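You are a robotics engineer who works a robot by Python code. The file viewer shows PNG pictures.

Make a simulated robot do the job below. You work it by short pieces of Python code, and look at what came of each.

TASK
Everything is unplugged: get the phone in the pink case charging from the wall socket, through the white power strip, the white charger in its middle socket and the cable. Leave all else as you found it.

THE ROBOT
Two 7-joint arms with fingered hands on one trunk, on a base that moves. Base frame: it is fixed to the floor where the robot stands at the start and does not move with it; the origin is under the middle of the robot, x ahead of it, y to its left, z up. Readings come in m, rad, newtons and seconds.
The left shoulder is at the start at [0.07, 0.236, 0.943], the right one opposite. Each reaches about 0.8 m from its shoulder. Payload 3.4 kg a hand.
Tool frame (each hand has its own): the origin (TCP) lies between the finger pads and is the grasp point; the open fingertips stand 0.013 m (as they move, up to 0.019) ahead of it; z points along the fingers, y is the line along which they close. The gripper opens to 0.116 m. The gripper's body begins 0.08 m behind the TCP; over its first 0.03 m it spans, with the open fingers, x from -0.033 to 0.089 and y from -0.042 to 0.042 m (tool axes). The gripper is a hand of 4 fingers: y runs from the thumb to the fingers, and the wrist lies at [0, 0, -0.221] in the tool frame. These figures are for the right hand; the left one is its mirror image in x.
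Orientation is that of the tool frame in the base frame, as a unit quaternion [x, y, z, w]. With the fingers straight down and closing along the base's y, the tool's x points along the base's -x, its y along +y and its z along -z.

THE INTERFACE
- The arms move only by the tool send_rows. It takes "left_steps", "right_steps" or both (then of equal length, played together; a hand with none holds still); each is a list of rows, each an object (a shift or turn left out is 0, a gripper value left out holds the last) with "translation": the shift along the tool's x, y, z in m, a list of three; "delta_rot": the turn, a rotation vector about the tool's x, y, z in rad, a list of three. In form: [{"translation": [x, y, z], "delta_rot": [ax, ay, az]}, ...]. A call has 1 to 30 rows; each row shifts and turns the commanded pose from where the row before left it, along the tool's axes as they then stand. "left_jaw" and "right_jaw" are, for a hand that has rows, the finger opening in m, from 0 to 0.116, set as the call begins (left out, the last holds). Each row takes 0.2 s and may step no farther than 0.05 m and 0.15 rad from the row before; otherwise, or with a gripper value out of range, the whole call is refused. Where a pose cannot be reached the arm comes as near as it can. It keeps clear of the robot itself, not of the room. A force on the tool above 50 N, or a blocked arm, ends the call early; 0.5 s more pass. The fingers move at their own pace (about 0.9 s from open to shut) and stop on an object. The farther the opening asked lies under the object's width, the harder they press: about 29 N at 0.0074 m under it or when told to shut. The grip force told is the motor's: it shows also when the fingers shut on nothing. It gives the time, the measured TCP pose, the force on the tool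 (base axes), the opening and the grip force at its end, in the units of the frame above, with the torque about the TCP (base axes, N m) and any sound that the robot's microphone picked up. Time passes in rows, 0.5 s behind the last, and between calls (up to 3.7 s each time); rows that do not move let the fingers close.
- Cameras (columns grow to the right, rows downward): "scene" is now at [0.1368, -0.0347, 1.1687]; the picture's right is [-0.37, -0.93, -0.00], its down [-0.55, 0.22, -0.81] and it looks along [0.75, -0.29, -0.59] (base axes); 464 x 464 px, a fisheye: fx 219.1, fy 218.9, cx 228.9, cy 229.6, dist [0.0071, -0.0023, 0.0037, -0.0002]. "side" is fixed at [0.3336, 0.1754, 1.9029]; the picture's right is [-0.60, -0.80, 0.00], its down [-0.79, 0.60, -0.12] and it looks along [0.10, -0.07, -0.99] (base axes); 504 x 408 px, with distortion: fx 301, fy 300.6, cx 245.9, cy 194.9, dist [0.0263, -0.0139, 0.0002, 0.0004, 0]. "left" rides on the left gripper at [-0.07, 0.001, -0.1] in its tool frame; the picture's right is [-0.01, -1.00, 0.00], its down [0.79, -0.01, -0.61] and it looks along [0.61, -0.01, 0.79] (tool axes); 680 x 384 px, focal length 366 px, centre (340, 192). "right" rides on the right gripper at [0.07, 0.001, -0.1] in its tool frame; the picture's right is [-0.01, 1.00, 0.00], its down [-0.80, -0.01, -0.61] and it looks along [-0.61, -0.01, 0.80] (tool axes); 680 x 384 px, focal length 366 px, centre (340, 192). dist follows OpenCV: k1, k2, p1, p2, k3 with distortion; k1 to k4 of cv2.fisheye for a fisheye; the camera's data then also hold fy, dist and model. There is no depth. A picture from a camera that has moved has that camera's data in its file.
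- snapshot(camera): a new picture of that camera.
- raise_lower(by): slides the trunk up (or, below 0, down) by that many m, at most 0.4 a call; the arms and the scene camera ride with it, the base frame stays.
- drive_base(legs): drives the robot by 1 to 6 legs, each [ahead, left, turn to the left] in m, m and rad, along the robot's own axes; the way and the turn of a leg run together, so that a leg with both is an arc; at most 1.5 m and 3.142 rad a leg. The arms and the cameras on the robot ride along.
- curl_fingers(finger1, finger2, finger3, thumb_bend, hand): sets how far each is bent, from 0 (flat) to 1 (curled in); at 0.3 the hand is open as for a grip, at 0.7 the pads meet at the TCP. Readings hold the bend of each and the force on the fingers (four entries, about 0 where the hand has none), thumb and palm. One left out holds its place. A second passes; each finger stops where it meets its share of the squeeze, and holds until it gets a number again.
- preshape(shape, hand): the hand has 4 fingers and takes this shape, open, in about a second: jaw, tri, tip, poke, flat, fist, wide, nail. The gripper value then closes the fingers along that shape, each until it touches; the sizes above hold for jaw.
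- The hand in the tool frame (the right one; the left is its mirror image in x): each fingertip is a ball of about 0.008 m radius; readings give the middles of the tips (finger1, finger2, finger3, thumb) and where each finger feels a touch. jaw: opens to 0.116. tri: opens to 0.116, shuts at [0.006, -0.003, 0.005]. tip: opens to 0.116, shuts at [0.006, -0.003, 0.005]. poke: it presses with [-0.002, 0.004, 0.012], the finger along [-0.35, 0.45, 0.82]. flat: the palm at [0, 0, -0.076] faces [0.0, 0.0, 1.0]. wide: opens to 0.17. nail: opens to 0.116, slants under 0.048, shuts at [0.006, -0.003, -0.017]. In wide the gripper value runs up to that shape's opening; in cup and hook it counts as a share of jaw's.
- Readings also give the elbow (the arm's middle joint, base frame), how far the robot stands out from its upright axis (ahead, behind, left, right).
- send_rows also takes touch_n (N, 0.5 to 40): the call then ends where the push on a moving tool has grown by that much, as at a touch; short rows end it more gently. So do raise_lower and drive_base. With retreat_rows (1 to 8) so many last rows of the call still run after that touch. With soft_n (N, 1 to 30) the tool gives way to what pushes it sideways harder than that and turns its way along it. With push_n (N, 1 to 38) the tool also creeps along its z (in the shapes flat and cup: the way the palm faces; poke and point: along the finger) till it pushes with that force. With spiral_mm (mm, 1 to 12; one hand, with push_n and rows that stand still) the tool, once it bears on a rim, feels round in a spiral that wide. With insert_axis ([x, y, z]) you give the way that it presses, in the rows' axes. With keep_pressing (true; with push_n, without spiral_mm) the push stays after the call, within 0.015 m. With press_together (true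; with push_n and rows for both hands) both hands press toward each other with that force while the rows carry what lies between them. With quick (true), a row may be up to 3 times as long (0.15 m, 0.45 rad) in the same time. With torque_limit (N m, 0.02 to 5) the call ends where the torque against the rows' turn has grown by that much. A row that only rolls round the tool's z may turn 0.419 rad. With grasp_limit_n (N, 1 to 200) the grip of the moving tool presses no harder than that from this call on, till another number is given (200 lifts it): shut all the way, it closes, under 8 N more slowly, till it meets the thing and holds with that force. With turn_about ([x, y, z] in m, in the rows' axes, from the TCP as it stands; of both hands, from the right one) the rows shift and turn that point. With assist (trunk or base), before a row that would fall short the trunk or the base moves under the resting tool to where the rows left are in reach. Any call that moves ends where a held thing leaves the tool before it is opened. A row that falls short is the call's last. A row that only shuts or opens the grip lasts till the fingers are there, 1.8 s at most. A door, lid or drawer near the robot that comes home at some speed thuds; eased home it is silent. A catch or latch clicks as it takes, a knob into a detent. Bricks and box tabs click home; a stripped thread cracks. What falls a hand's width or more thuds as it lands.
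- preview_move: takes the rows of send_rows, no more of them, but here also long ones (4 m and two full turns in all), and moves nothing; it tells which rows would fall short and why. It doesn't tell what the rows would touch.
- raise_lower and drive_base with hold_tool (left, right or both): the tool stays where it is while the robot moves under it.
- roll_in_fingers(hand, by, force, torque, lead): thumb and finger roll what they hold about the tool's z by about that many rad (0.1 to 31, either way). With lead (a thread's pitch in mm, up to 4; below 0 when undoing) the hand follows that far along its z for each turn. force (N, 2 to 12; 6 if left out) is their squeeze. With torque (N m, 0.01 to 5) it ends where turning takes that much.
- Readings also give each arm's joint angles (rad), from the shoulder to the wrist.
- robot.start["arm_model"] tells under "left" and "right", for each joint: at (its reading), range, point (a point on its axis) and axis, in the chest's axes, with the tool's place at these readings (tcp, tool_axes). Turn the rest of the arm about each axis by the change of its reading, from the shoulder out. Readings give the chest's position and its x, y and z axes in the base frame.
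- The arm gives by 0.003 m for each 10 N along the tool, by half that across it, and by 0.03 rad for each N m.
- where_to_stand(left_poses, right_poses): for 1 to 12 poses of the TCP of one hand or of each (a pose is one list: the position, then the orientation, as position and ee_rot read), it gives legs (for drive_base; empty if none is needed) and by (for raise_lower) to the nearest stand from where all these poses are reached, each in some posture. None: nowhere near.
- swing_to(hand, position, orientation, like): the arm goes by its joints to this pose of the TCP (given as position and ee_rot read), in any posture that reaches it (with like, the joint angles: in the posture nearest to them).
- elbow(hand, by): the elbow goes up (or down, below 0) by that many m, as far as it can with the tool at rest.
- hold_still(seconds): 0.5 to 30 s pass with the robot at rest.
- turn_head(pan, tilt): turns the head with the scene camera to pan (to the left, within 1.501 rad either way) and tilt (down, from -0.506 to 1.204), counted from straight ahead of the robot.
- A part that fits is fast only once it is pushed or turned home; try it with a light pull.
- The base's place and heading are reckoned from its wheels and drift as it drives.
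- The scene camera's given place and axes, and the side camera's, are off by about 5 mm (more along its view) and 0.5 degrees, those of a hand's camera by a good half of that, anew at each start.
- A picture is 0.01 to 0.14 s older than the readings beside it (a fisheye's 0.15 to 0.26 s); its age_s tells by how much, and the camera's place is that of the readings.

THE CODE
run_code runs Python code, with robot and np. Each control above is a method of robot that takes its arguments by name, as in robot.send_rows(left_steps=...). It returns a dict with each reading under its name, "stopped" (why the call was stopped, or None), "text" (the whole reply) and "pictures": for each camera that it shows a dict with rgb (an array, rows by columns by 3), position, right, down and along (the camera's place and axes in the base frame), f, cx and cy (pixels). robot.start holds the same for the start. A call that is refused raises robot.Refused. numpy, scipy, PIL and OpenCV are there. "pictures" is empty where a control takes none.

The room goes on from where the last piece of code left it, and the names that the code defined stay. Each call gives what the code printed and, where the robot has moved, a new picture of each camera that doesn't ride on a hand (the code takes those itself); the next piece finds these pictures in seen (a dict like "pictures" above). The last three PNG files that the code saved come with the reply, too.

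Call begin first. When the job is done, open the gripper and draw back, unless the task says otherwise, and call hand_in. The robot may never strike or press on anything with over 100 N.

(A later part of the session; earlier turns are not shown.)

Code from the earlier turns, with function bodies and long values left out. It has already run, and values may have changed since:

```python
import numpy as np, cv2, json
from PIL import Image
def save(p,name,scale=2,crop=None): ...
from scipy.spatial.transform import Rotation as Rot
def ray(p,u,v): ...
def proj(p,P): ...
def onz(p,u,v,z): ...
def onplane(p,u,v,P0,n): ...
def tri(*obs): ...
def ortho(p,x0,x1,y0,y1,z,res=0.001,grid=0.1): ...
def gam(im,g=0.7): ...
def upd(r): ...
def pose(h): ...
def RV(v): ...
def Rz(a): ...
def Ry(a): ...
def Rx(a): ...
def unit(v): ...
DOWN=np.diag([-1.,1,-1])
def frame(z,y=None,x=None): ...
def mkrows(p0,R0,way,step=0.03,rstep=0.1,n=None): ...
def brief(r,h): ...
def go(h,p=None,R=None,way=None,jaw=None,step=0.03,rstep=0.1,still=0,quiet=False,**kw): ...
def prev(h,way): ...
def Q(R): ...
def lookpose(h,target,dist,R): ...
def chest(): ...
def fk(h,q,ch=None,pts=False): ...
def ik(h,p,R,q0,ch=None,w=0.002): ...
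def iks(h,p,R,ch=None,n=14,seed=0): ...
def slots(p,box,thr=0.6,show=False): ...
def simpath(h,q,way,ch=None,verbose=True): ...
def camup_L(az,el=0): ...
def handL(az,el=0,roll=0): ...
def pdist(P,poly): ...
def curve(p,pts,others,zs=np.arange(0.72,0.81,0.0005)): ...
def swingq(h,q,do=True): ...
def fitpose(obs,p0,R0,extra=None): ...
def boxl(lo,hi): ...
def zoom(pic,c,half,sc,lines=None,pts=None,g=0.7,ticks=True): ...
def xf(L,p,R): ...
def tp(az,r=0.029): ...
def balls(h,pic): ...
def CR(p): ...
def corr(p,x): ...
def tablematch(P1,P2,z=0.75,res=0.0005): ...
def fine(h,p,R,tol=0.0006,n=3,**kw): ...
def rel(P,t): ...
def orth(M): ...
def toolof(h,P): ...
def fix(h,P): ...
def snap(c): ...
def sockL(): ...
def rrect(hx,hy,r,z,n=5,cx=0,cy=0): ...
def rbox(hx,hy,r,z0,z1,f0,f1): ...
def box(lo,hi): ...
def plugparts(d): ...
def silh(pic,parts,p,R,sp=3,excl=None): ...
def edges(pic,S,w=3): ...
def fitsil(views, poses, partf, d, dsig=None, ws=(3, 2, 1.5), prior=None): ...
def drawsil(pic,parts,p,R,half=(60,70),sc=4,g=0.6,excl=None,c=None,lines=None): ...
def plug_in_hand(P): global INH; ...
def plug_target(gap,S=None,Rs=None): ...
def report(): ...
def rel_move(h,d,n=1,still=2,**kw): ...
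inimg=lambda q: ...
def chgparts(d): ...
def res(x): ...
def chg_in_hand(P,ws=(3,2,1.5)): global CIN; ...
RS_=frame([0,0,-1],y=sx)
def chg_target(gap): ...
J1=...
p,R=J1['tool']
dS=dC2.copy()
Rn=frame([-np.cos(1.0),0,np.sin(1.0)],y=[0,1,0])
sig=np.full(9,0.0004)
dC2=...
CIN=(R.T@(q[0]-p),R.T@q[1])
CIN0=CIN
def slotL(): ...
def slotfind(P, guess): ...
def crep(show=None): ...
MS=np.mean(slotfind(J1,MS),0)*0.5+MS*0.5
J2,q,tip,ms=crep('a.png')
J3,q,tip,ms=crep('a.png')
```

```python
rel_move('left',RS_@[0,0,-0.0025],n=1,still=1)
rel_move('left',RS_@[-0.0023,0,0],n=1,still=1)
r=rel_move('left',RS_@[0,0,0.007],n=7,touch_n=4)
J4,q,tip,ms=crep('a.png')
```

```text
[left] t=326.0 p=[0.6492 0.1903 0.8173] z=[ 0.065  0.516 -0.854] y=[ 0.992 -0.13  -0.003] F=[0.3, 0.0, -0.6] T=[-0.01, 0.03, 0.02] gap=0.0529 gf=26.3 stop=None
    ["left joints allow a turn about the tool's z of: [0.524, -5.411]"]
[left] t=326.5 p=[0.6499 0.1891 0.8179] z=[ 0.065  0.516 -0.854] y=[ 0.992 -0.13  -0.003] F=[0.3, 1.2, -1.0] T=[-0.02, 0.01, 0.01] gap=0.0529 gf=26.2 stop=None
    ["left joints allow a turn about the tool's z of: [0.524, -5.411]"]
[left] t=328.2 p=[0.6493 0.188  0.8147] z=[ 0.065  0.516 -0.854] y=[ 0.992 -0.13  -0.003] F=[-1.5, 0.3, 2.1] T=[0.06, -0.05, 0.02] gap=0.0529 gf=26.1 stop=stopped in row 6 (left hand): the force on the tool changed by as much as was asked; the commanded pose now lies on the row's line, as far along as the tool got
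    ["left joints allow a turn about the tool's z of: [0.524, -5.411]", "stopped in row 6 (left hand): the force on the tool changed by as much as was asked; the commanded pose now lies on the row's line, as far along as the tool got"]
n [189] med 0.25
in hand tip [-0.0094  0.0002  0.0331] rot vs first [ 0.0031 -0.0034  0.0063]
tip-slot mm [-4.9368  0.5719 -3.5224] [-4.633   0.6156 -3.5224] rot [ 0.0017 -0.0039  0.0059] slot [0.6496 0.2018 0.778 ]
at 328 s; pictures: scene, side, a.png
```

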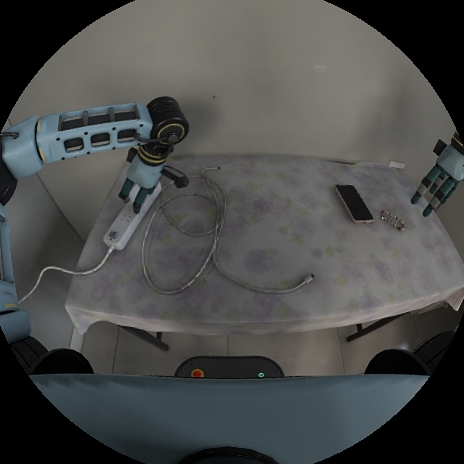

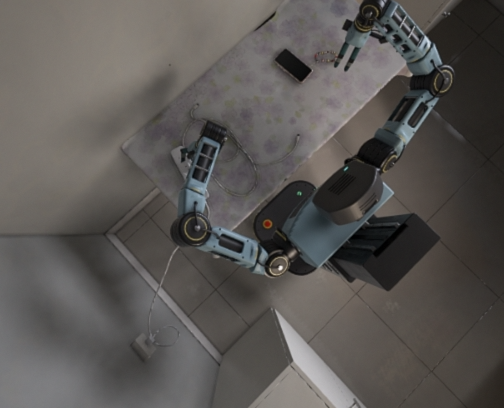

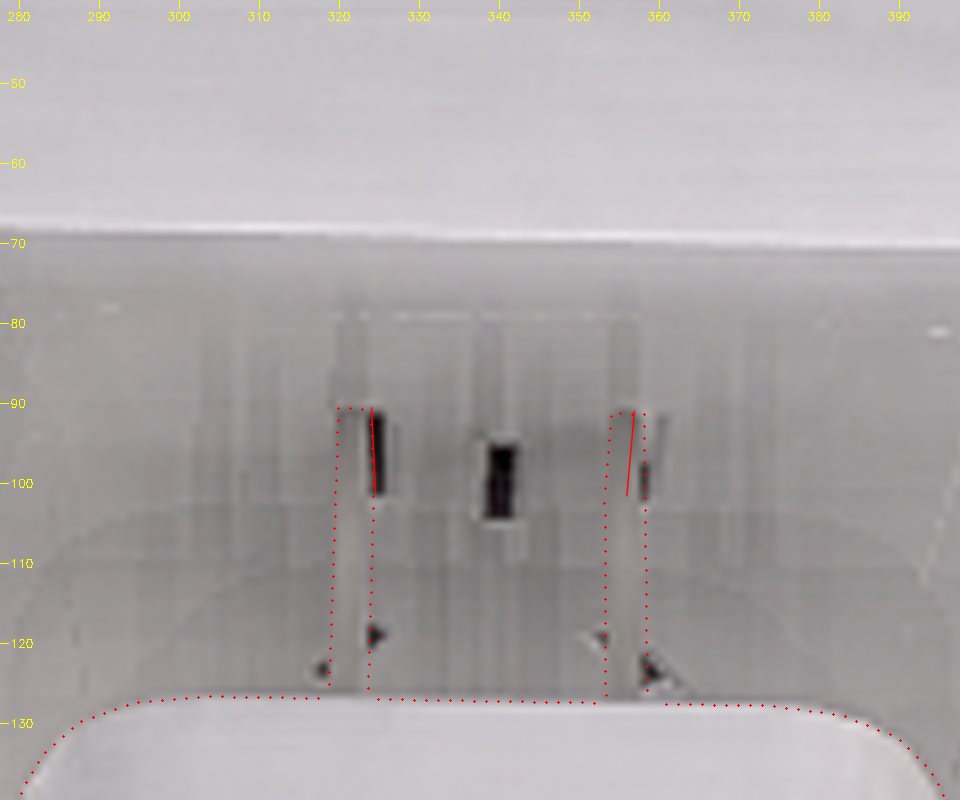

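```python
def mid_uv(P,u=339,v=98):
    g=cv2.cvtColor(P['rgb'],cv2.COLOR_RGB2GRAY).astype(float);w=g[v-14:v+16,u-8:u+9];d=np.clip(0.8-w/np.median(w),0,1)
    yy,xx=np.mgrid[:w.shape[0],:w.shape[1]];return (xx*d).sum()/d.sum()+u-8,(yy*d).sum()/d.sum()+v-14
print(mid_uv(J3),mid_uv(J4))
P=J4
for i in range(4):
    u,v=mid_uv(P);uc=proj(P,tip)[0][0]
    d=np.array([(v-98.8)*0.00063,(uc-u)*0.00037,0]);print('uv',u,v,uc,'move',d*1000)
    if v>103:break
    rel_move('left',RS_@(d+[0,0,-0.0012]),n=1,still=1)
    r=rel_move('left',RS_@[0,0,0.005],n=5,touch_n=4)
    P,q,tip,ms=crep('a.png')
    if mid_uv(P)[1]>102 or not r['stopped']:break
```

```text
(np.float64(338.0828152200945), np.float64(95.3696841581696)) (np.float64(340.1121244635193), np.float64(99.66845493562232))
uv 340.1121244635193 99.66845493562232 338.81706660544563 move [ 0.5471 -0.4792  0.    ]
[left] t=328.7 p=[0.649  0.1906 0.8148] z=[ 0.065  0.513 -0.856] y=[ 0.992 -0.13  -0.002] F=[0.4, 0.3, 0.3] T=[0.03, -0.04, 0.0] gap=0.0529 gf=26.2 stop=None
    ["left joints allow a turn about the tool's z of: [0.524, -5.411]"]
[left] t=330.1 p=[0.6496 0.1888 0.8137] z=[ 0.065  0.516 -0.854] y=[ 0.992 -0.13  -0.003] F=[0.0, 0.5, 1.4] T=[0.05, 0.0, 0.02] gap=0.0529 gf=26.3 stop=stopped in row 4 (left hand): the force on the tool changed by as much as was asked; the commanded pose now lies on the row's line, as far along as the tool got
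    ["left joints allow a turn about the tool's z of: [0.524, -5.411]", "stopped in row 4 (left hand): the force on the tool changed by as much as was asked; the commanded pose now lies on the row's line, as far along as the tool got"]
n [190] med 0.26
in hand tip [-0.0095  0.0004  0.0331] rot vs first [-0.0004 -0.0047  0.0045]
tip-slot mm [-2.606   0.5966 -2.2307] [-2.1884  0.834  -2.2307] rot [-0.0028 -0.006   0.0043] slot [0.6499 0.1997 0.778 ]
uv 339.8030612244898 98.79263038548753 338.3475082670363 move [-0.0046 -0.5386  0.    ]
[left] t=330.5 p=[0.6495 0.189  0.8139] z=[ 0.064  0.515 -0.855] y=[ 0.992 -0.129 -0.004] F=[-0.3, -0.1, 0.7] T=[0.01, -0.02, 0.01] gap=0.0529 gf=26.4 stop=None
    ["left joints allow a turn about the tool's z of: [0.524, -5.411]"]
[left] t=331.9 p=[0.6491 0.1889 0.8137] z=[ 0.065  0.516 -0.854] y=[ 0.992 -0.13  -0.003] F=[-1.0, 0.4, 2.4] T=[0.04, -0.04, -0.04] gap=0.0529 gf=25.9 stop=stopped in row 4 (left hand): the force on the tool changed by as much as was asked; the commanded pose now lies on the row's line, as far along as the tool got
    ["left joints allow a turn about the tool's z of: [0.524, -5.411]", "stopped in row 4 (left hand): the force on the tool changed by as much as was asked; the commanded pose now lies on the row's line, as far along as the tool got"]
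n [189] med 0.25
in hand tip [-0.0097  0.0003  0.0329] rot vs first [-0.0003 -0.0119  0.0078]
tip-slot mm [-2.8697  0.313  -2.3008] [-2.3274  0.6125 -2.3008] rot [-0.0027 -0.0131  0.0076] slot [0.6496 0.1996 0.778 ]
uv 339.20506634499395 98.74109003180173 338.47459227369586 move [-0.0371 -0.2703  0.    ]
[left] t=332.9 p=[0.649  0.189  0.8168] z=[ 0.065  0.513 -0.856] y=[ 0.992 -0.13  -0.002] F=[-1.0, 0.1, -0.3] T=[0.01, 0.01, 0.01] gap=0.0529 gf=26.6 stop=None
    ["left joints allow a turn about the tool's z of: [0.524, -5.411]"]
[left] t=334.4 p=[0.6483 0.1889 0.8153] z=[ 0.065  0.513 -0.856] y=[ 0.992 -0.13  -0.002] F=[0.0, 0.1, 2.3] T=[0.03, -0.02, 0.01] gap=0.0529 gf=26.7 stop=stopped in row 5 (left hand): the force on the tool changed by as much as was asked; the commanded pose now lies on the row's line, as far along as the tool got
    ["left joints allow a turn about the tool's z of: [0.524, -5.411]", "stopped in row 5 (left hand): the force on the tool changed by as much as was asked; the commanded pose now lies on the row's line, as far along as the tool got"]
n [188] med 0.24
in hand tip [-0.0098  0.0003  0.0328] rot vs first [-0.0017 -0.018   0.0101]
tip-slot mm [-5.7469 -0.1121 -3.4069] [-4.0557  0.2272 -3.4069] rot [-0.0042 -0.0191  0.0106] slot [0.6494 0.202  0.778 ]
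uv 338.1084142394822 100.39590075512405 338.4810728905477 move [1.0054 0.1379 0.    ]
[left] t=334.8 p=[0.6482 0.191  0.8143] z=[ 0.065  0.513 -0.856] y=[ 0.992 -0.13  -0.002] F=[-0.2, 0.0, -0.3] T=[-0.04, 0.0, -0.01] gap=0.0529 gf=26.1 stop=None
    ["left joints allow a turn about the tool's z of: [0.524, -5.411]"]
[left] t=336.3 p=[0.6478 0.1908 0.8141] z=[ 0.065  0.516 -0.854] y=[ 0.992 -0.13  -0.003] F=[0.7, -0.6, 1.7] T=[0.04, 0.02, 0.02] gap=0.0529 gf=26.5 stop=stopped in row 5 (left hand): the force on the tool changed by as much as was asked; the commanded pose now lies on the row's line, as far along as the tool got
    ["left joints allow a turn about the tool's z of: [0.524, -5.411]", "stopped in row 5 (left hand): the force on the tool changed by as much as was asked; the commanded pose now lies on the row's line, as far along as the tool got"]
n [186] med 0.24
in hand tip [-0.0092  0.0003  0.0333] rot vs first [-0.0007  0.0043  0.0061]
tip-slot mm [-3.441   0.1632 -3.2652] [-2.5367  0.1724 -3.2652] rot [-0.0015  0.0045  0.0065] slot [0.6489 0.2023 0.778 ]
at 336 s; pictures: scene, side, a.png
```

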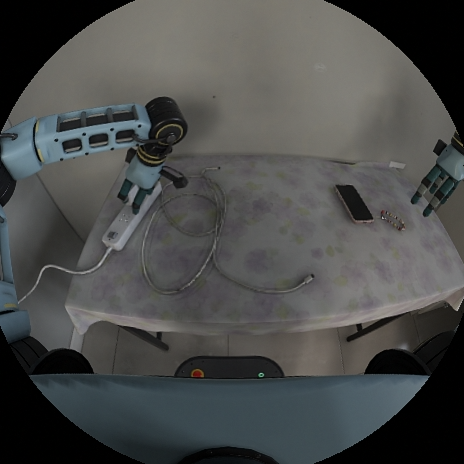

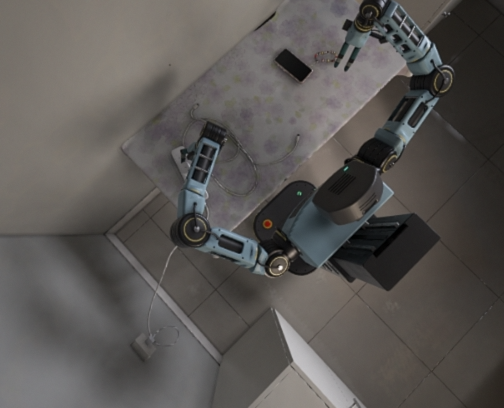

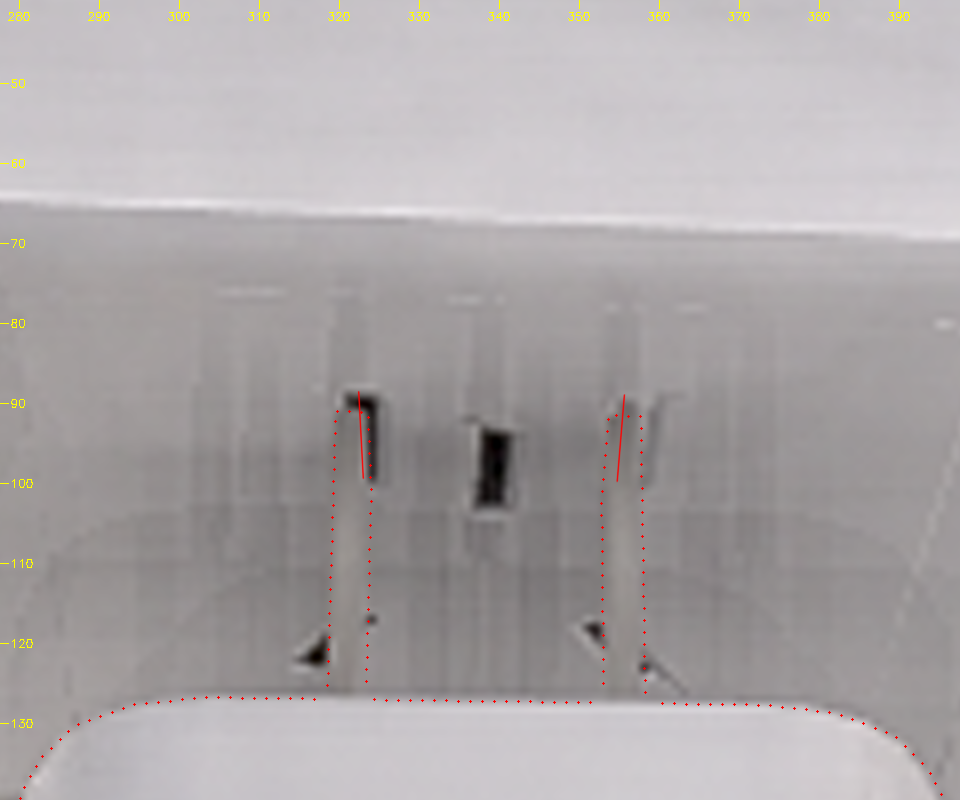

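```python
ZS=0.781
def stripyaw(P):
    # the bright top edge of the strip's near side
    g=cv2.cvtColor(P['rgb'],cv2.COLOR_RGB2GRAY).astype(float);X=[]
    e=MS+RS_@[-0.0155,0,0];e[2]=ZS
    for s in np.arange(-0.06,0.061,0.004):
        u,v=proj(P,e+RS_[:,1]*s)[0];u=int(round(u));v=int(round(v))
        if v<16:continue
        c=g[v-14:v+15,u-1:u+2].mean(1);d=c[:-2]-c[2:];i=np.argmax(d)
        if d[i]>8 and 0<i<len(d)-1:
            X.append(onz(P,u,v-13+i+0.5*(d[i-1]-d[i+1])/(d[i-1]-2*d[i]+d[i+1]),ZS))
    X=np.array(X);k=np.ones(len(X),bool)
    for _ in range(4):
        c=np.polyfit(X[k,0],X[k,1],1);e_=np.abs(np.polyval(c,X[:,0])-X[:,1]);k=e_<max(0.0005,2*np.median(e_))
    return np.arctan(c[0]),k.sum()
for Pn in(J2,J3,J4,P):print(stripyaw(Pn))
rel_move('left',[0,0,0.004],n=2)
P=snap('left');y_,n_=stripyaw(P);print(y_,n_)
q=chg_in_hand(P);print('charger yaw',np.arctan2(q[1][1,1],q[1][0,1]))
save(gam(P['rgb']),'a.png',2)
```

```text
(np.float64(-0.14220411947272915), np.int64(31))
(np.float64(-0.14341535780109296), np.int64(31))
(np.float64(-0.14573578198817178), np.int64(26))
(np.float64(-0.17065834315914696), np.int64(30))
[left] t=337.3 p=[0.6482 0.1906 0.8174] z=[ 0.065  0.516 -0.854] y=[ 0.992 -0.128 -0.002] F=[0.4, -0.6, -0.5] T=[0.02, -0.01, -0.04] gap=0.0529 gf=26.7 stop=None
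    ["left joints allow a turn about the tool's z of: [0.524, -5.411]"]
-0.1728985851421822 31
n [186] med 0.22
in hand tip [-0.0094  0.0004  0.0334] rot vs first [-0.0018  0.0013  0.0048]
charger yaw -0.13721043703485447
at 337 s; pictures: scene, side, a.png
```

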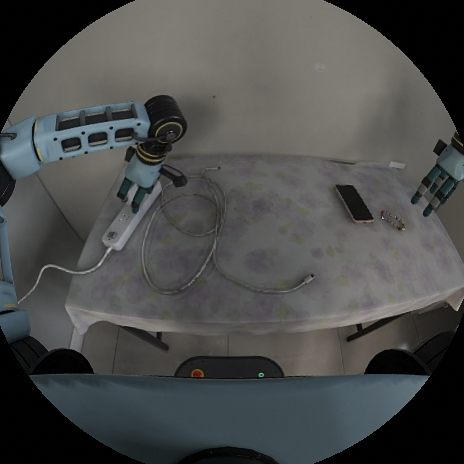

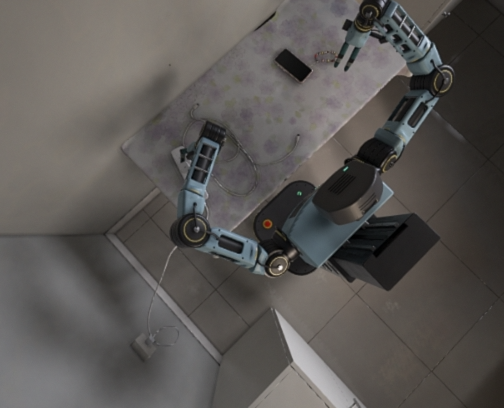

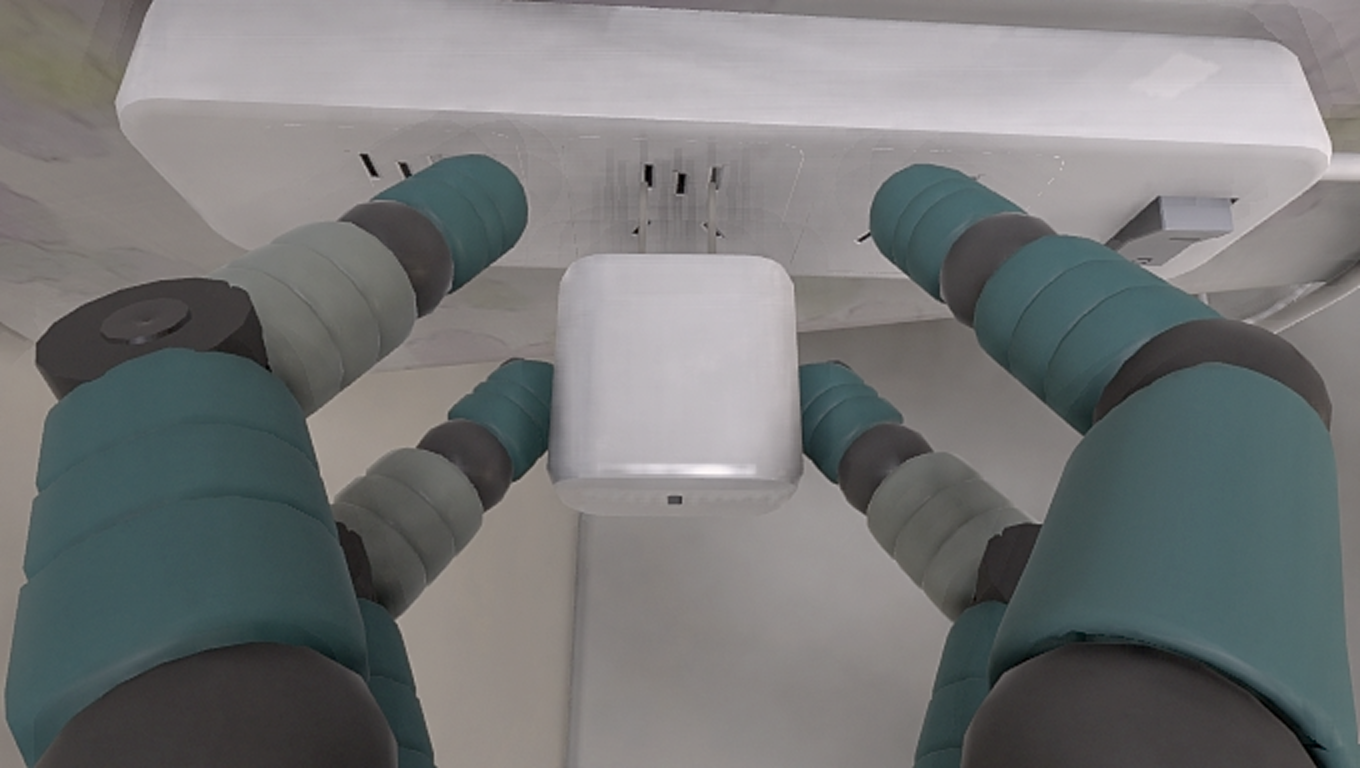

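```python
sx=np.array([np.cos(-0.17),np.sin(-0.17),0]);RS_=frame([0,0,-1],y=sx)
p,R=pose('left');tip=q[0]+q[1]@[0,0,.0162];dR=Rz(-0.033)
go('left',tip+dR@(p-tip)+[0,0,-0.0015],dR@R,still=2)
def align_report():
    P=snap('left');q=chg_in_hand(P);tip=q[0]+q[1]@[0,0,.0162];u,v=mid_uv(P,339,95);uc=proj(P,tip)[0][0]
    print('mid',round(u,2),round(v,2),'pins',round(uc,2),'yaw',stripyaw(P)[0],np.arctan2(q[1][1,1],q[1][0,1]),'tip z',tip[2])
    Image.fromarray(drawsil(P,chgparts(dC2),*q,half=(60,50),c=(338,100),sc=8)).save('a.png');return P,q,u,v,uc
P,q,u,v,uc=align_report()
rel_move('left',RS_@[0,(uc-u)*0.00037,0],n=1,still=1)
r=rel_move('left',RS_@[0,0,0.006],n=8,touch_n=2.5)
P,q,u,v,uc=align_report()
```

```text
[left] t=338.0 p=[0.6474 0.191  0.8154] z=[ 0.079  0.512 -0.855] y=[ 0.987 -0.161 -0.005] F=[0.1, -0.9, -0.9] T=[0.01, -0.01, 0.0] gap=0.0529 gf=26.6 stop=None
    ["left joints allow a turn about the tool's z of: [0.524, -5.411]"]
n [190] med 0.25
in hand tip [-0.0094  0.0003  0.0334] rot vs first [-0.0011 -0.0004  0.0055]
mid 340.51 92.98 pins 338.39 yaw -0.17489141158826804 -0.16981640150530916 tip z 0.782507846169369
[left] t=338.6 p=[0.6478 0.1909 0.8164] z=[ 0.079  0.512 -0.855] y=[ 0.987 -0.161 -0.005] F=[-0.1, 0.6, 0.2] T=[0.0, 0.01, 0.01] gap=0.0529 gf=26.3 stop=None
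    ["left joints allow a turn about the tool's z of: [0.524, -5.411]"]
[left] t=340.4 p=[0.6471 0.1916 0.815 ] z=[ 0.078  0.514 -0.854] y=[ 0.987 -0.158 -0.005] F=[0.7, 0.1, -1.0] T=[-0.02, 0.02, -0.02] gap=0.0529 gf=26.8 stop=stopped in row 7 (left hand): the force on the tool changed by as much as was asked; the commanded pose now lies on the row's line, as far along as the tool got
    ["left joints allow a turn about the tool's z of: [0.524, -5.411]", "stopped in row 7 (left hand): the force on the tool changed by as much as was asked; the commanded pose now lies on the row's line, as far along as the tool got"]
n [191] med 0.24
in hand tip [-0.0095  0.0003  0.0331] rot vs first [-0.0015 -0.0055  0.0094]
mid 337.55 98.06 pins 338.43 yaw -0.1762228871419186 -0.17215058332211639 tip z 0.7818079660199809
at 341 s; pictures: scene, side, a.png
```

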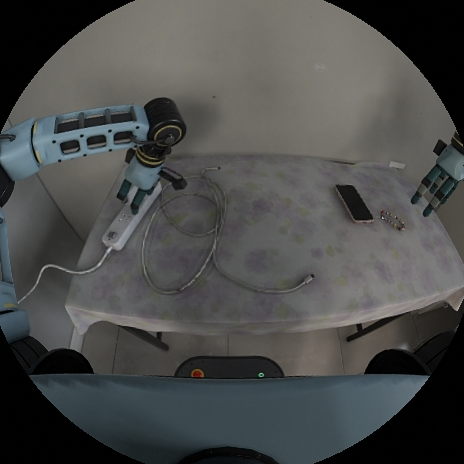

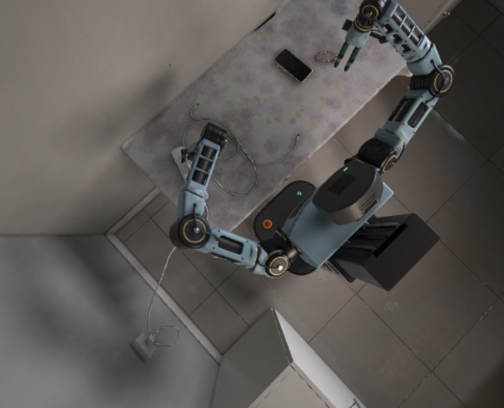

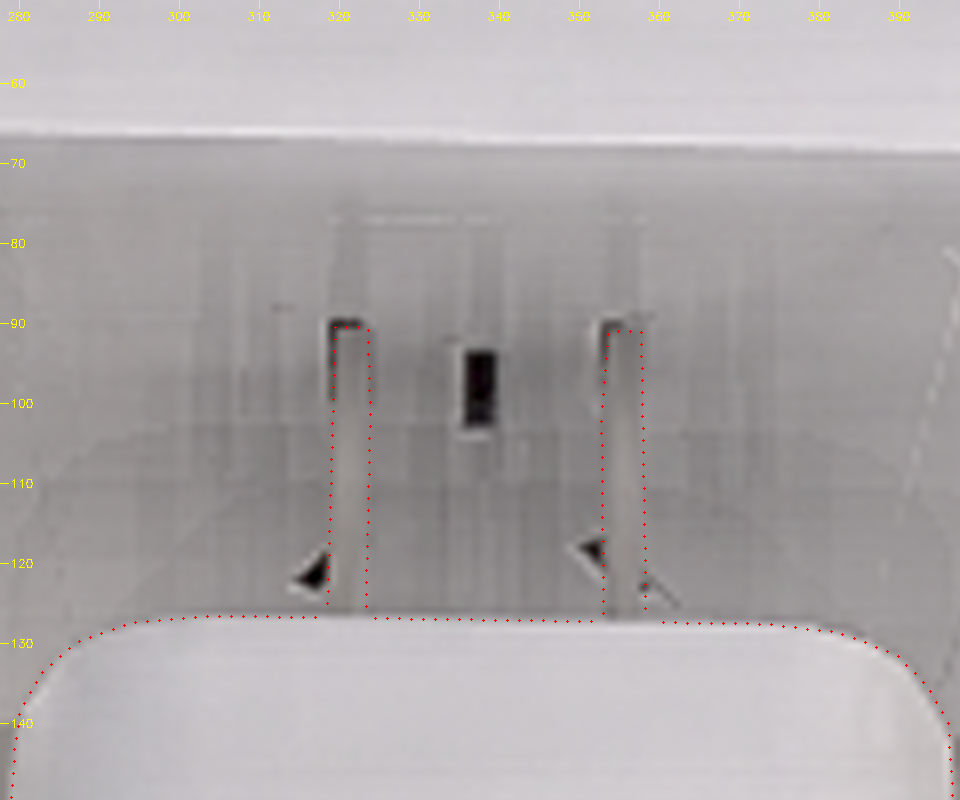

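```python
r=rel_move('left',RS_@[0,0.0002,0.007],n=7,touch_n=12)
P=snap('left');q=chg_in_hand(P);print(mid_uv(P,339,104));Image.fromarray(drawsil(P,chgparts(dC2),*q,half=(60,50),c=(338,100),sc=8)).save('a.png')
```

```text
[left] t=342.4 p=[0.6471 0.1916 0.8146] z=[ 0.084  0.518 -0.851] y=[ 0.987 -0.16   0.   ] F=[-0.2, -0.5, 2.0] T=[0.04, 0.0, 0.0] gap=0.0529 gf=27.2 stop=stopped in row 7 (left hand): the force on the tool changed by as much as was asked; the commanded pose now lies on the row's line, as far along as the tool got
    ["left joints allow a turn about the tool's z of: [0.524, -5.411]", "stopped in row 7 (left hand): the force on the tool changed by as much as was asked; the commanded pose now lies on the row's line, as far along as the tool got"]
n [194] med 0.25
in hand tip [-0.0096  0.0003  0.0328] rot vs first [ 0.0005 -0.0081  0.0095]
(np.float64(338.0030772737634), np.float64(98.34180533394118))
at 343 s; pictures: scene, side, a.png
```

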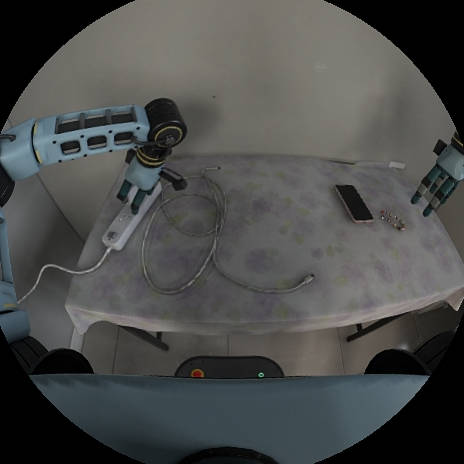

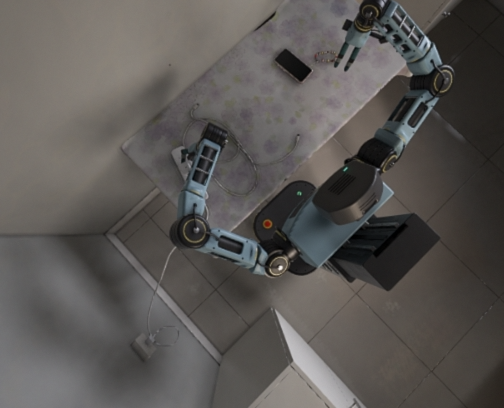

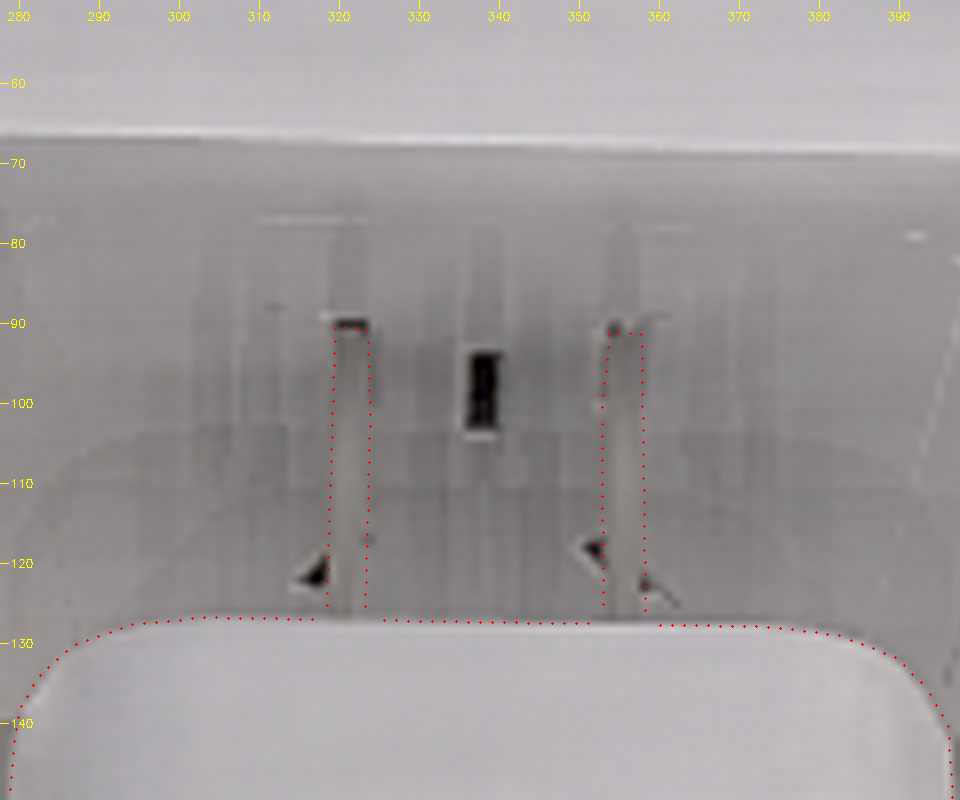

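```python
p0,R=pose('left')
r=upd(robot.send_rows(left_steps=[{'translation':[0,0,0]}]*5,push_n=15,spiral_mm=2,insert_axis=(R.T@[0,0,-1.]).tolist()));brief(r,'left')
P=snap('left');q=chg_in_hand(P,(5,3,2,1.5));print(mid_uv(P,339,104),stripyaw(P),P['tool'][0]-p0);Image.fromarray(drawsil(P,chgparts(dC2),*q,half=(100,70),c=(338,110),sc=5)).save('a.png')
```

```text
[left] t=355.6 p=[0.6465 0.191  0.8016] z=[ 0.132  0.568 -0.812] y=[ 0.978 -0.209  0.013] F=[-0.3, -1.0, 3.4] T=[-0.01, 0.0, -0.02] gap=0.0675 gf=27.6 stop=stopped in row 5 (left hand): it sank and bears again, or is held from two sides; the commanded pose is now the measured one
    ["left joints allow a turn about the tool's z of: [0.524, -5.236]", 'the left tool went since the first touch: [-0.0003, -0.0007, -0.0071]', 'stopped in row 5 (left hand): it sank and bears again, or is held from two sides; the commanded pose is now the measured one']
n [177] med 0.25
in hand tip [-0.0115  0.      0.0305] rot vs first [ 0.0114 -0.093  -0.0068]
(np.float64(338.92527472527473), np.float64(115.83014128728414)) (np.float64(-0.24535733550536265), np.int64(19)) [-0.0018 -0.0025 -0.012 ]
at 356 s; pictures: scene, side, a.png
```

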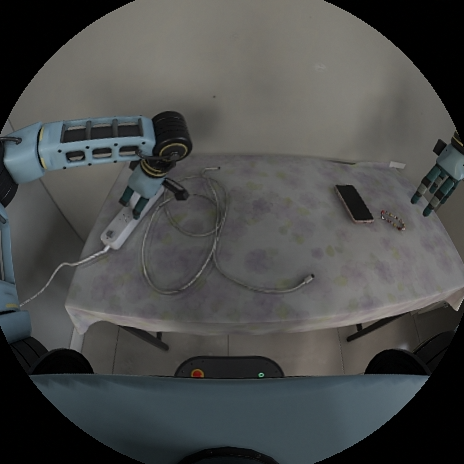

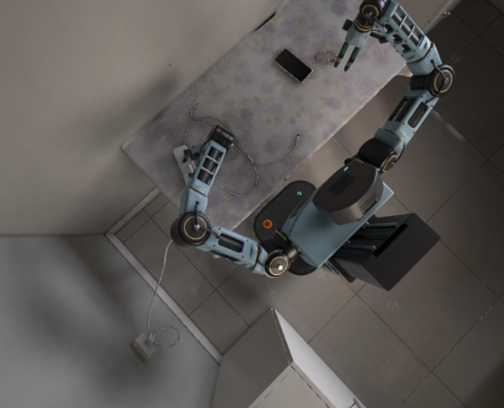

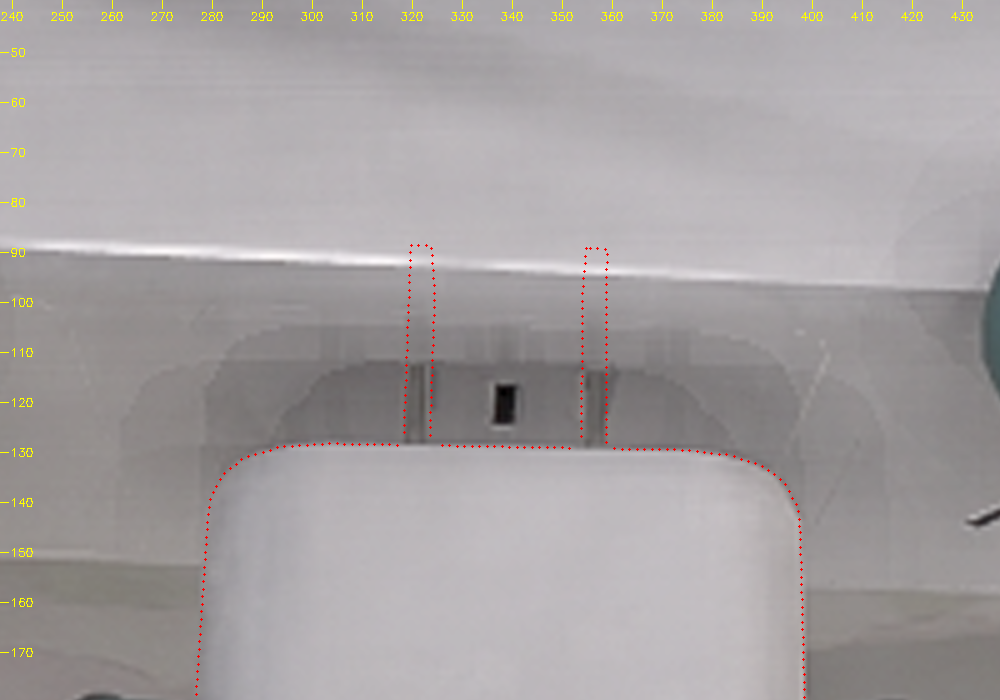

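```python
CQ=q
go('left',jaw=0.07,still=4)
rel_move('left',[0,-0.005,0.07],n=5)
sx=np.array([np.cos(-0.24),np.sin(-0.24),0]);RS_=frame([0,0,-1],y=sx)
top=CQ[0]+CQ[1]@[0.0095,0,-0.0412];print(top)
Rd=RS_@Ry(0.12)
print(Rd)
go('left',top+[0,0,0.04]-Rd@[0.019,0,0.013],Rd,still=2)
K1=snap('left');(q,),_=fitsil([(K1,0,None)],[CQ],chgparts,dC2,ws=(6,4,2,1.5));print(q)
Image.fromarray(drawsil(K1,chgparts(dC2),*q,half=(130,100),sc=4)).save('a.png')
```

```text
[left] t=358.2 p=[0.6462 0.1887 0.8021] z=[ 0.136  0.569 -0.811] y=[ 0.977 -0.211  0.016] F=[-0.5, -0.3, 0.1] T=[-0.04, -0.02, 0.0] gap=0.0683 gf=0.0 stop=None
    ["left joints allow a turn about the tool's z of: [0.524, -5.236]"]
[left] t=359.7 p=[0.6464 0.1845 0.8698] z=[ 0.136  0.569 -0.811] y=[ 0.977 -0.211  0.016] F=[1.1, -0.3, -0.1] T=[-0.02, -0.03, -0.04] gap=0.0695 gf=0.1 stop=None
    ["left joints allow a turn about the tool's z of: [0.524, -5.411]"]
[0.6493 0.2066 0.8276]
[[ 0.236   0.9713  0.0285]
 [ 0.9644 -0.2377  0.1163]
 [ 0.1197  0.     -0.9928]]
[left] t=361.4 p=[0.6438 0.1879 0.8795] z=[ 0.028  0.116 -0.993] y=[ 0.973 -0.231  0.   ] F=[0.4, -0.6, 0.2] T=[-0.02, -0.03, -0.01] gap=0.0695 gf=0.0 stop=None
    ["left joints allow a turn about the tool's z of: [0.349, -5.76]"]
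n [110] med 0.13
(array([0.6488, 0.1968, 0.7864]), array([[ 0.2089,  0.9779,  0.0017],
       [ 0.9774, -0.2088, -0.0326],
       [-0.0315,  0.0085, -0.9995]]))
at 361 s; pictures: scene, side, a.png
```

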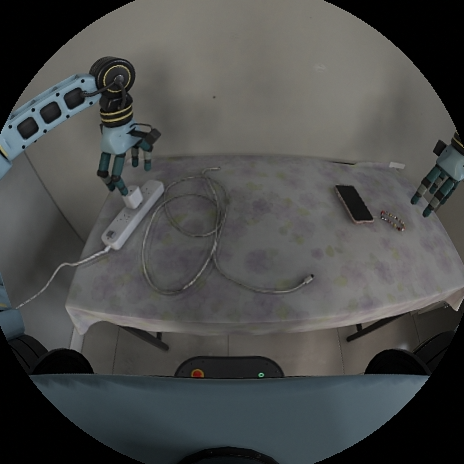

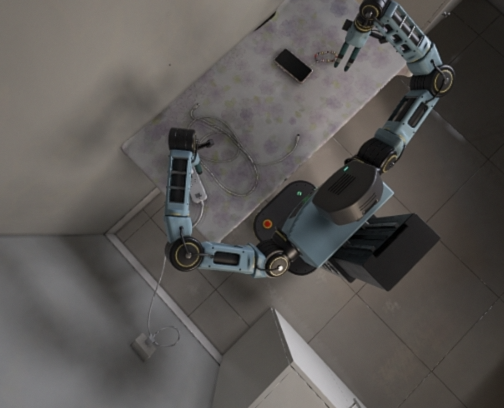

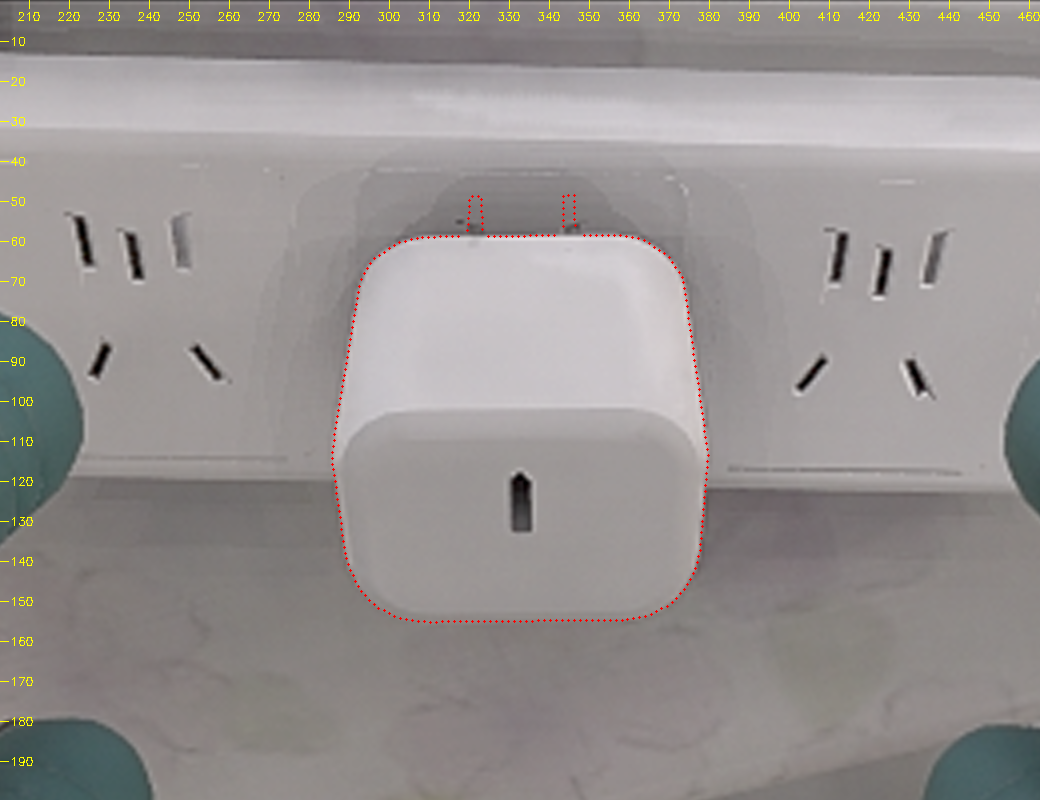

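```python
pt_=q[0]+q[1]@[0.005,0,-0.0412]
go('left',pt_+[0,0,0.008]-RS_@[0.019,0,0.013],RS_,jaw=0.0,step=0.008,still=4,touch_n=5)
rel_move('left',[0,0,-0.014],n=7,touch_n=4)
p0,_=pose('left')
for f in(18,28,36):
    r=upd(robot.send_rows(left_steps=[{'translation':[0,0,0]}]*10,push_n=f));brief(r,'left');print('adv',(pose('left')[0]-p0))
rel_move('left',[0,0,0.05],n=5)
go('left',jaw=0.1,still=2)
Rv=RS_@Ry(0.55)
go('left',lookpose('left',q[0]+[0,0,0.012],0.17,Rv),Rv,still=2)
K2=snap('left');save(gam(K2['rgb']),'a.png',2)
```

```text
[left] t=364.0 p=[0.6471 0.1853 0.8503] z=[ 0.005  0.009 -1.   ] y=[ 0.97  -0.244  0.003] F=[0.0, 0.1, -0.5] T=[0.01, -0.02, 0.01] gap=0.0018 gf=0.1 stop=None
    ["left joints allow a turn about the tool's z of: [0.175, -5.934]"]
[left] t=365.9 p=[0.6468 0.1845 0.8414] z=[ 0.005  0.009 -1.   ] y=[ 0.97  -0.244  0.003] F=[0.5, -0.3, 1.5] T=[0.01, -0.04, -0.03] gap=0.0 gf=28.3 stop=stopped in row 7 (left hand): the force on the tool changed by as much as was asked; the commanded pose now lies on the row's line, as far along as the tool got
    ["left joints allow a turn about the tool's z of: [0.349, -5.934]", "stopped in row 7 (left hand): the force on the tool changed by as much as was asked; the commanded pose now lies on the row's line, as far along as the tool got"]
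[left] t=368.1 p=[0.6463 0.1834 0.8407] z=[ 0.009  0.007 -1.   ] y=[ 0.969 -0.246  0.007] F=[0.6, 1.0, 17.6] T=[0.22, -0.11, 0.0] gap=0.0 gf=29.0 stop=None
    ["left joints allow a turn about the tool's z of: [0.349, -5.934]"]
adv [-0.0005 -0.0011 -0.0007]
[left] t=370.2 p=[0.6456 0.1833 0.8386] z=[ 0.015  0.014 -1.   ] y=[ 0.97  -0.244  0.011] F=[0.3, -0.9, 27.8] T=[0.37, -0.16, -0.01] gap=0.0 gf=29.5 stop=None
    ["left joints allow a turn about the tool's z of: [0.349, -5.934]"]
adv [-0.0012 -0.0012 -0.0028]
[left] t=372.4 p=[0.6452 0.1844 0.8343] z=[ 0.021  0.019 -1.   ] y=[ 0.97  -0.244  0.016] F=[0.7, 1.1, 36.0] T=[0.5, -0.19, -0.02] gap=0.0 gf=29.4 stop=None
    ["left joints allow a turn about the tool's z of: [0.349, -5.934]", 'heard: snap']
adv [-0.0016 -0.0001 -0.0071]
[left] t=374.3 p=[0.6472 0.1849 0.8669] z=[ 0.005  0.004 -1.   ] y=[ 0.97  -0.241  0.004] F=[0.5, -0.9, 1.0] T=[0.04, 0.01, -0.04] gap=0.0 gf=28.8 stop=None
    ["left joints allow a turn about the tool's z of: [0.175, -5.934]"]
[left] t=375.7 p=[0.6472 0.1852 0.8665] z=[ 0.005  0.004 -1.   ] y=[ 0.97  -0.241  0.004] F=[-0.7, 0.3, -1.1] T=[0.02, -0.01, -0.03] gap=0.0992 gf=0.0 stop=None
    ["left joints allow a turn about the tool's z of: [0.175, -5.934]"]
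[left] t=377.5 p=[0.638  0.1513 0.8106] z=[ 0.122  0.509 -0.852] y=[ 0.971 -0.24  -0.004] F=[-0.5, 0.0, 0.6] T=[0.02, 0.0, 0.01] gap=0.0993 gf=0.0 stop=None
    ["left joints allow a turn about the tool's z of: [0.524, -5.411]"]
at 378 s; pictures: scene, side, a.png
```

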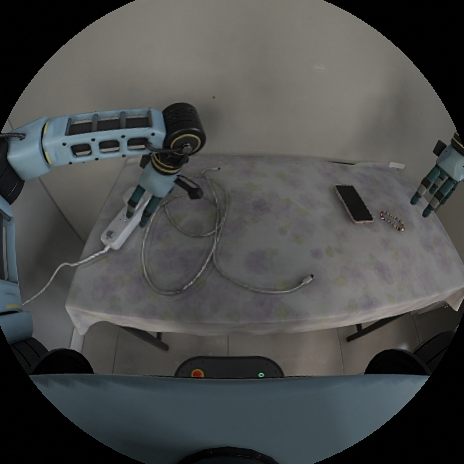

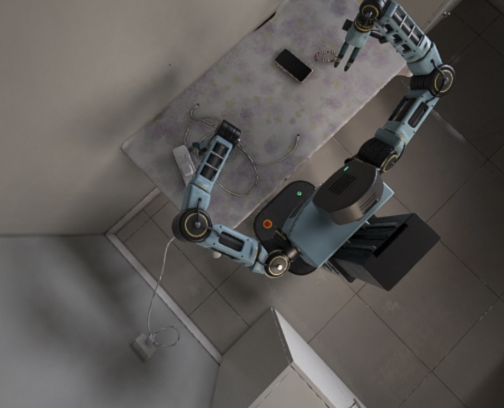

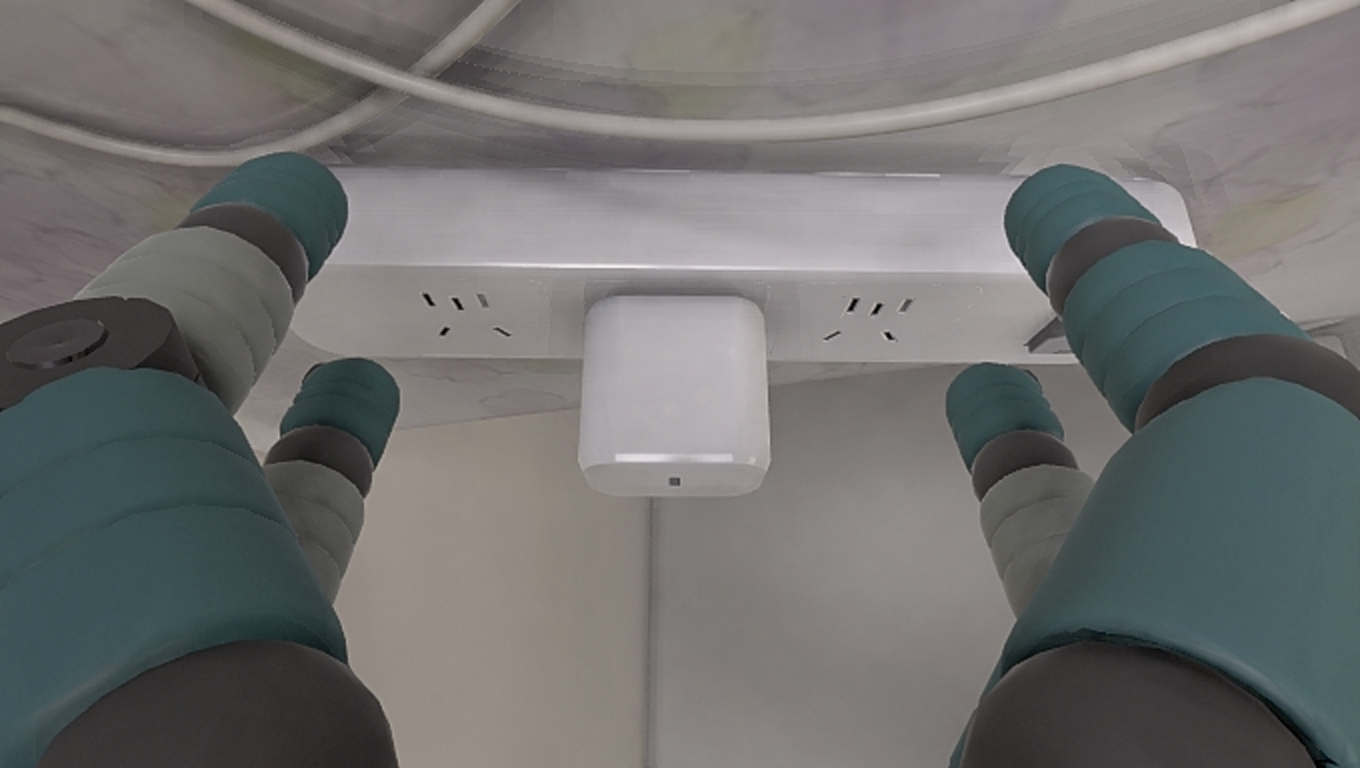

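```python
R1=Ry(-0.65)@DOWN
way=[([0.64,0.13,0.90],RS_@Ry(0.3)),([0.72,0.08,0.90],Rz(-0.6)@Ry(-0.4)@DOWN),(lookpose('left',[0.83,0.04,0.755],0.22,R1),R1)]
r=prev('left',way)
if 'every row' in r['text']:
    go('left',way=way,jaw=0.116,still=2);L1=snap('left');save(gam(L1['rgb']),'a.png',2)
    R2=Ry(-0.9)@DOWN
    go('left',lookpose('left',[0.83,0.05,0.755],0.19,R2)+[0,0.02,0],R2,still=2);L2=snap('left');save(gam(L2['rgb']),'b.png',2)
```

```text
10 every row is in reach
left fingertips at the last pose, as now bent (base frame): [[0.855, 0.099, 0.861], [0.825, 0.099, 0.838], [0.825, -0.017, 0.838], [0.854, -0.017, 0.861]]
[left] t=383.1 p=[0.8345 0.0412 0.8528] z=[ 0.602 -0.002 -0.799] y=[ 0.001  1.    -0.002] F=[-0.4, 0.6, -1.1] T=[0.0, 0.02, 0.0] gap=0.115 gf=0.1 stop=None
    ["left joints allow a turn about the tool's z of: [2.269, -3.665]"]
[left] t=384.6 p=[0.8205 0.0715 0.8232] z=[ 0.784 -0.002 -0.621] y=[0.004 1.    0.002] F=[0.6, -0.5, -0.8] T=[0.01, 0.0, 0.01] gap=0.115 gf=0.0 stop=None
    ["left joints allow a turn about the tool's z of: [3.142, -3.84]"]
at 385 s; pictures: scene, side, a.png, b.png
```

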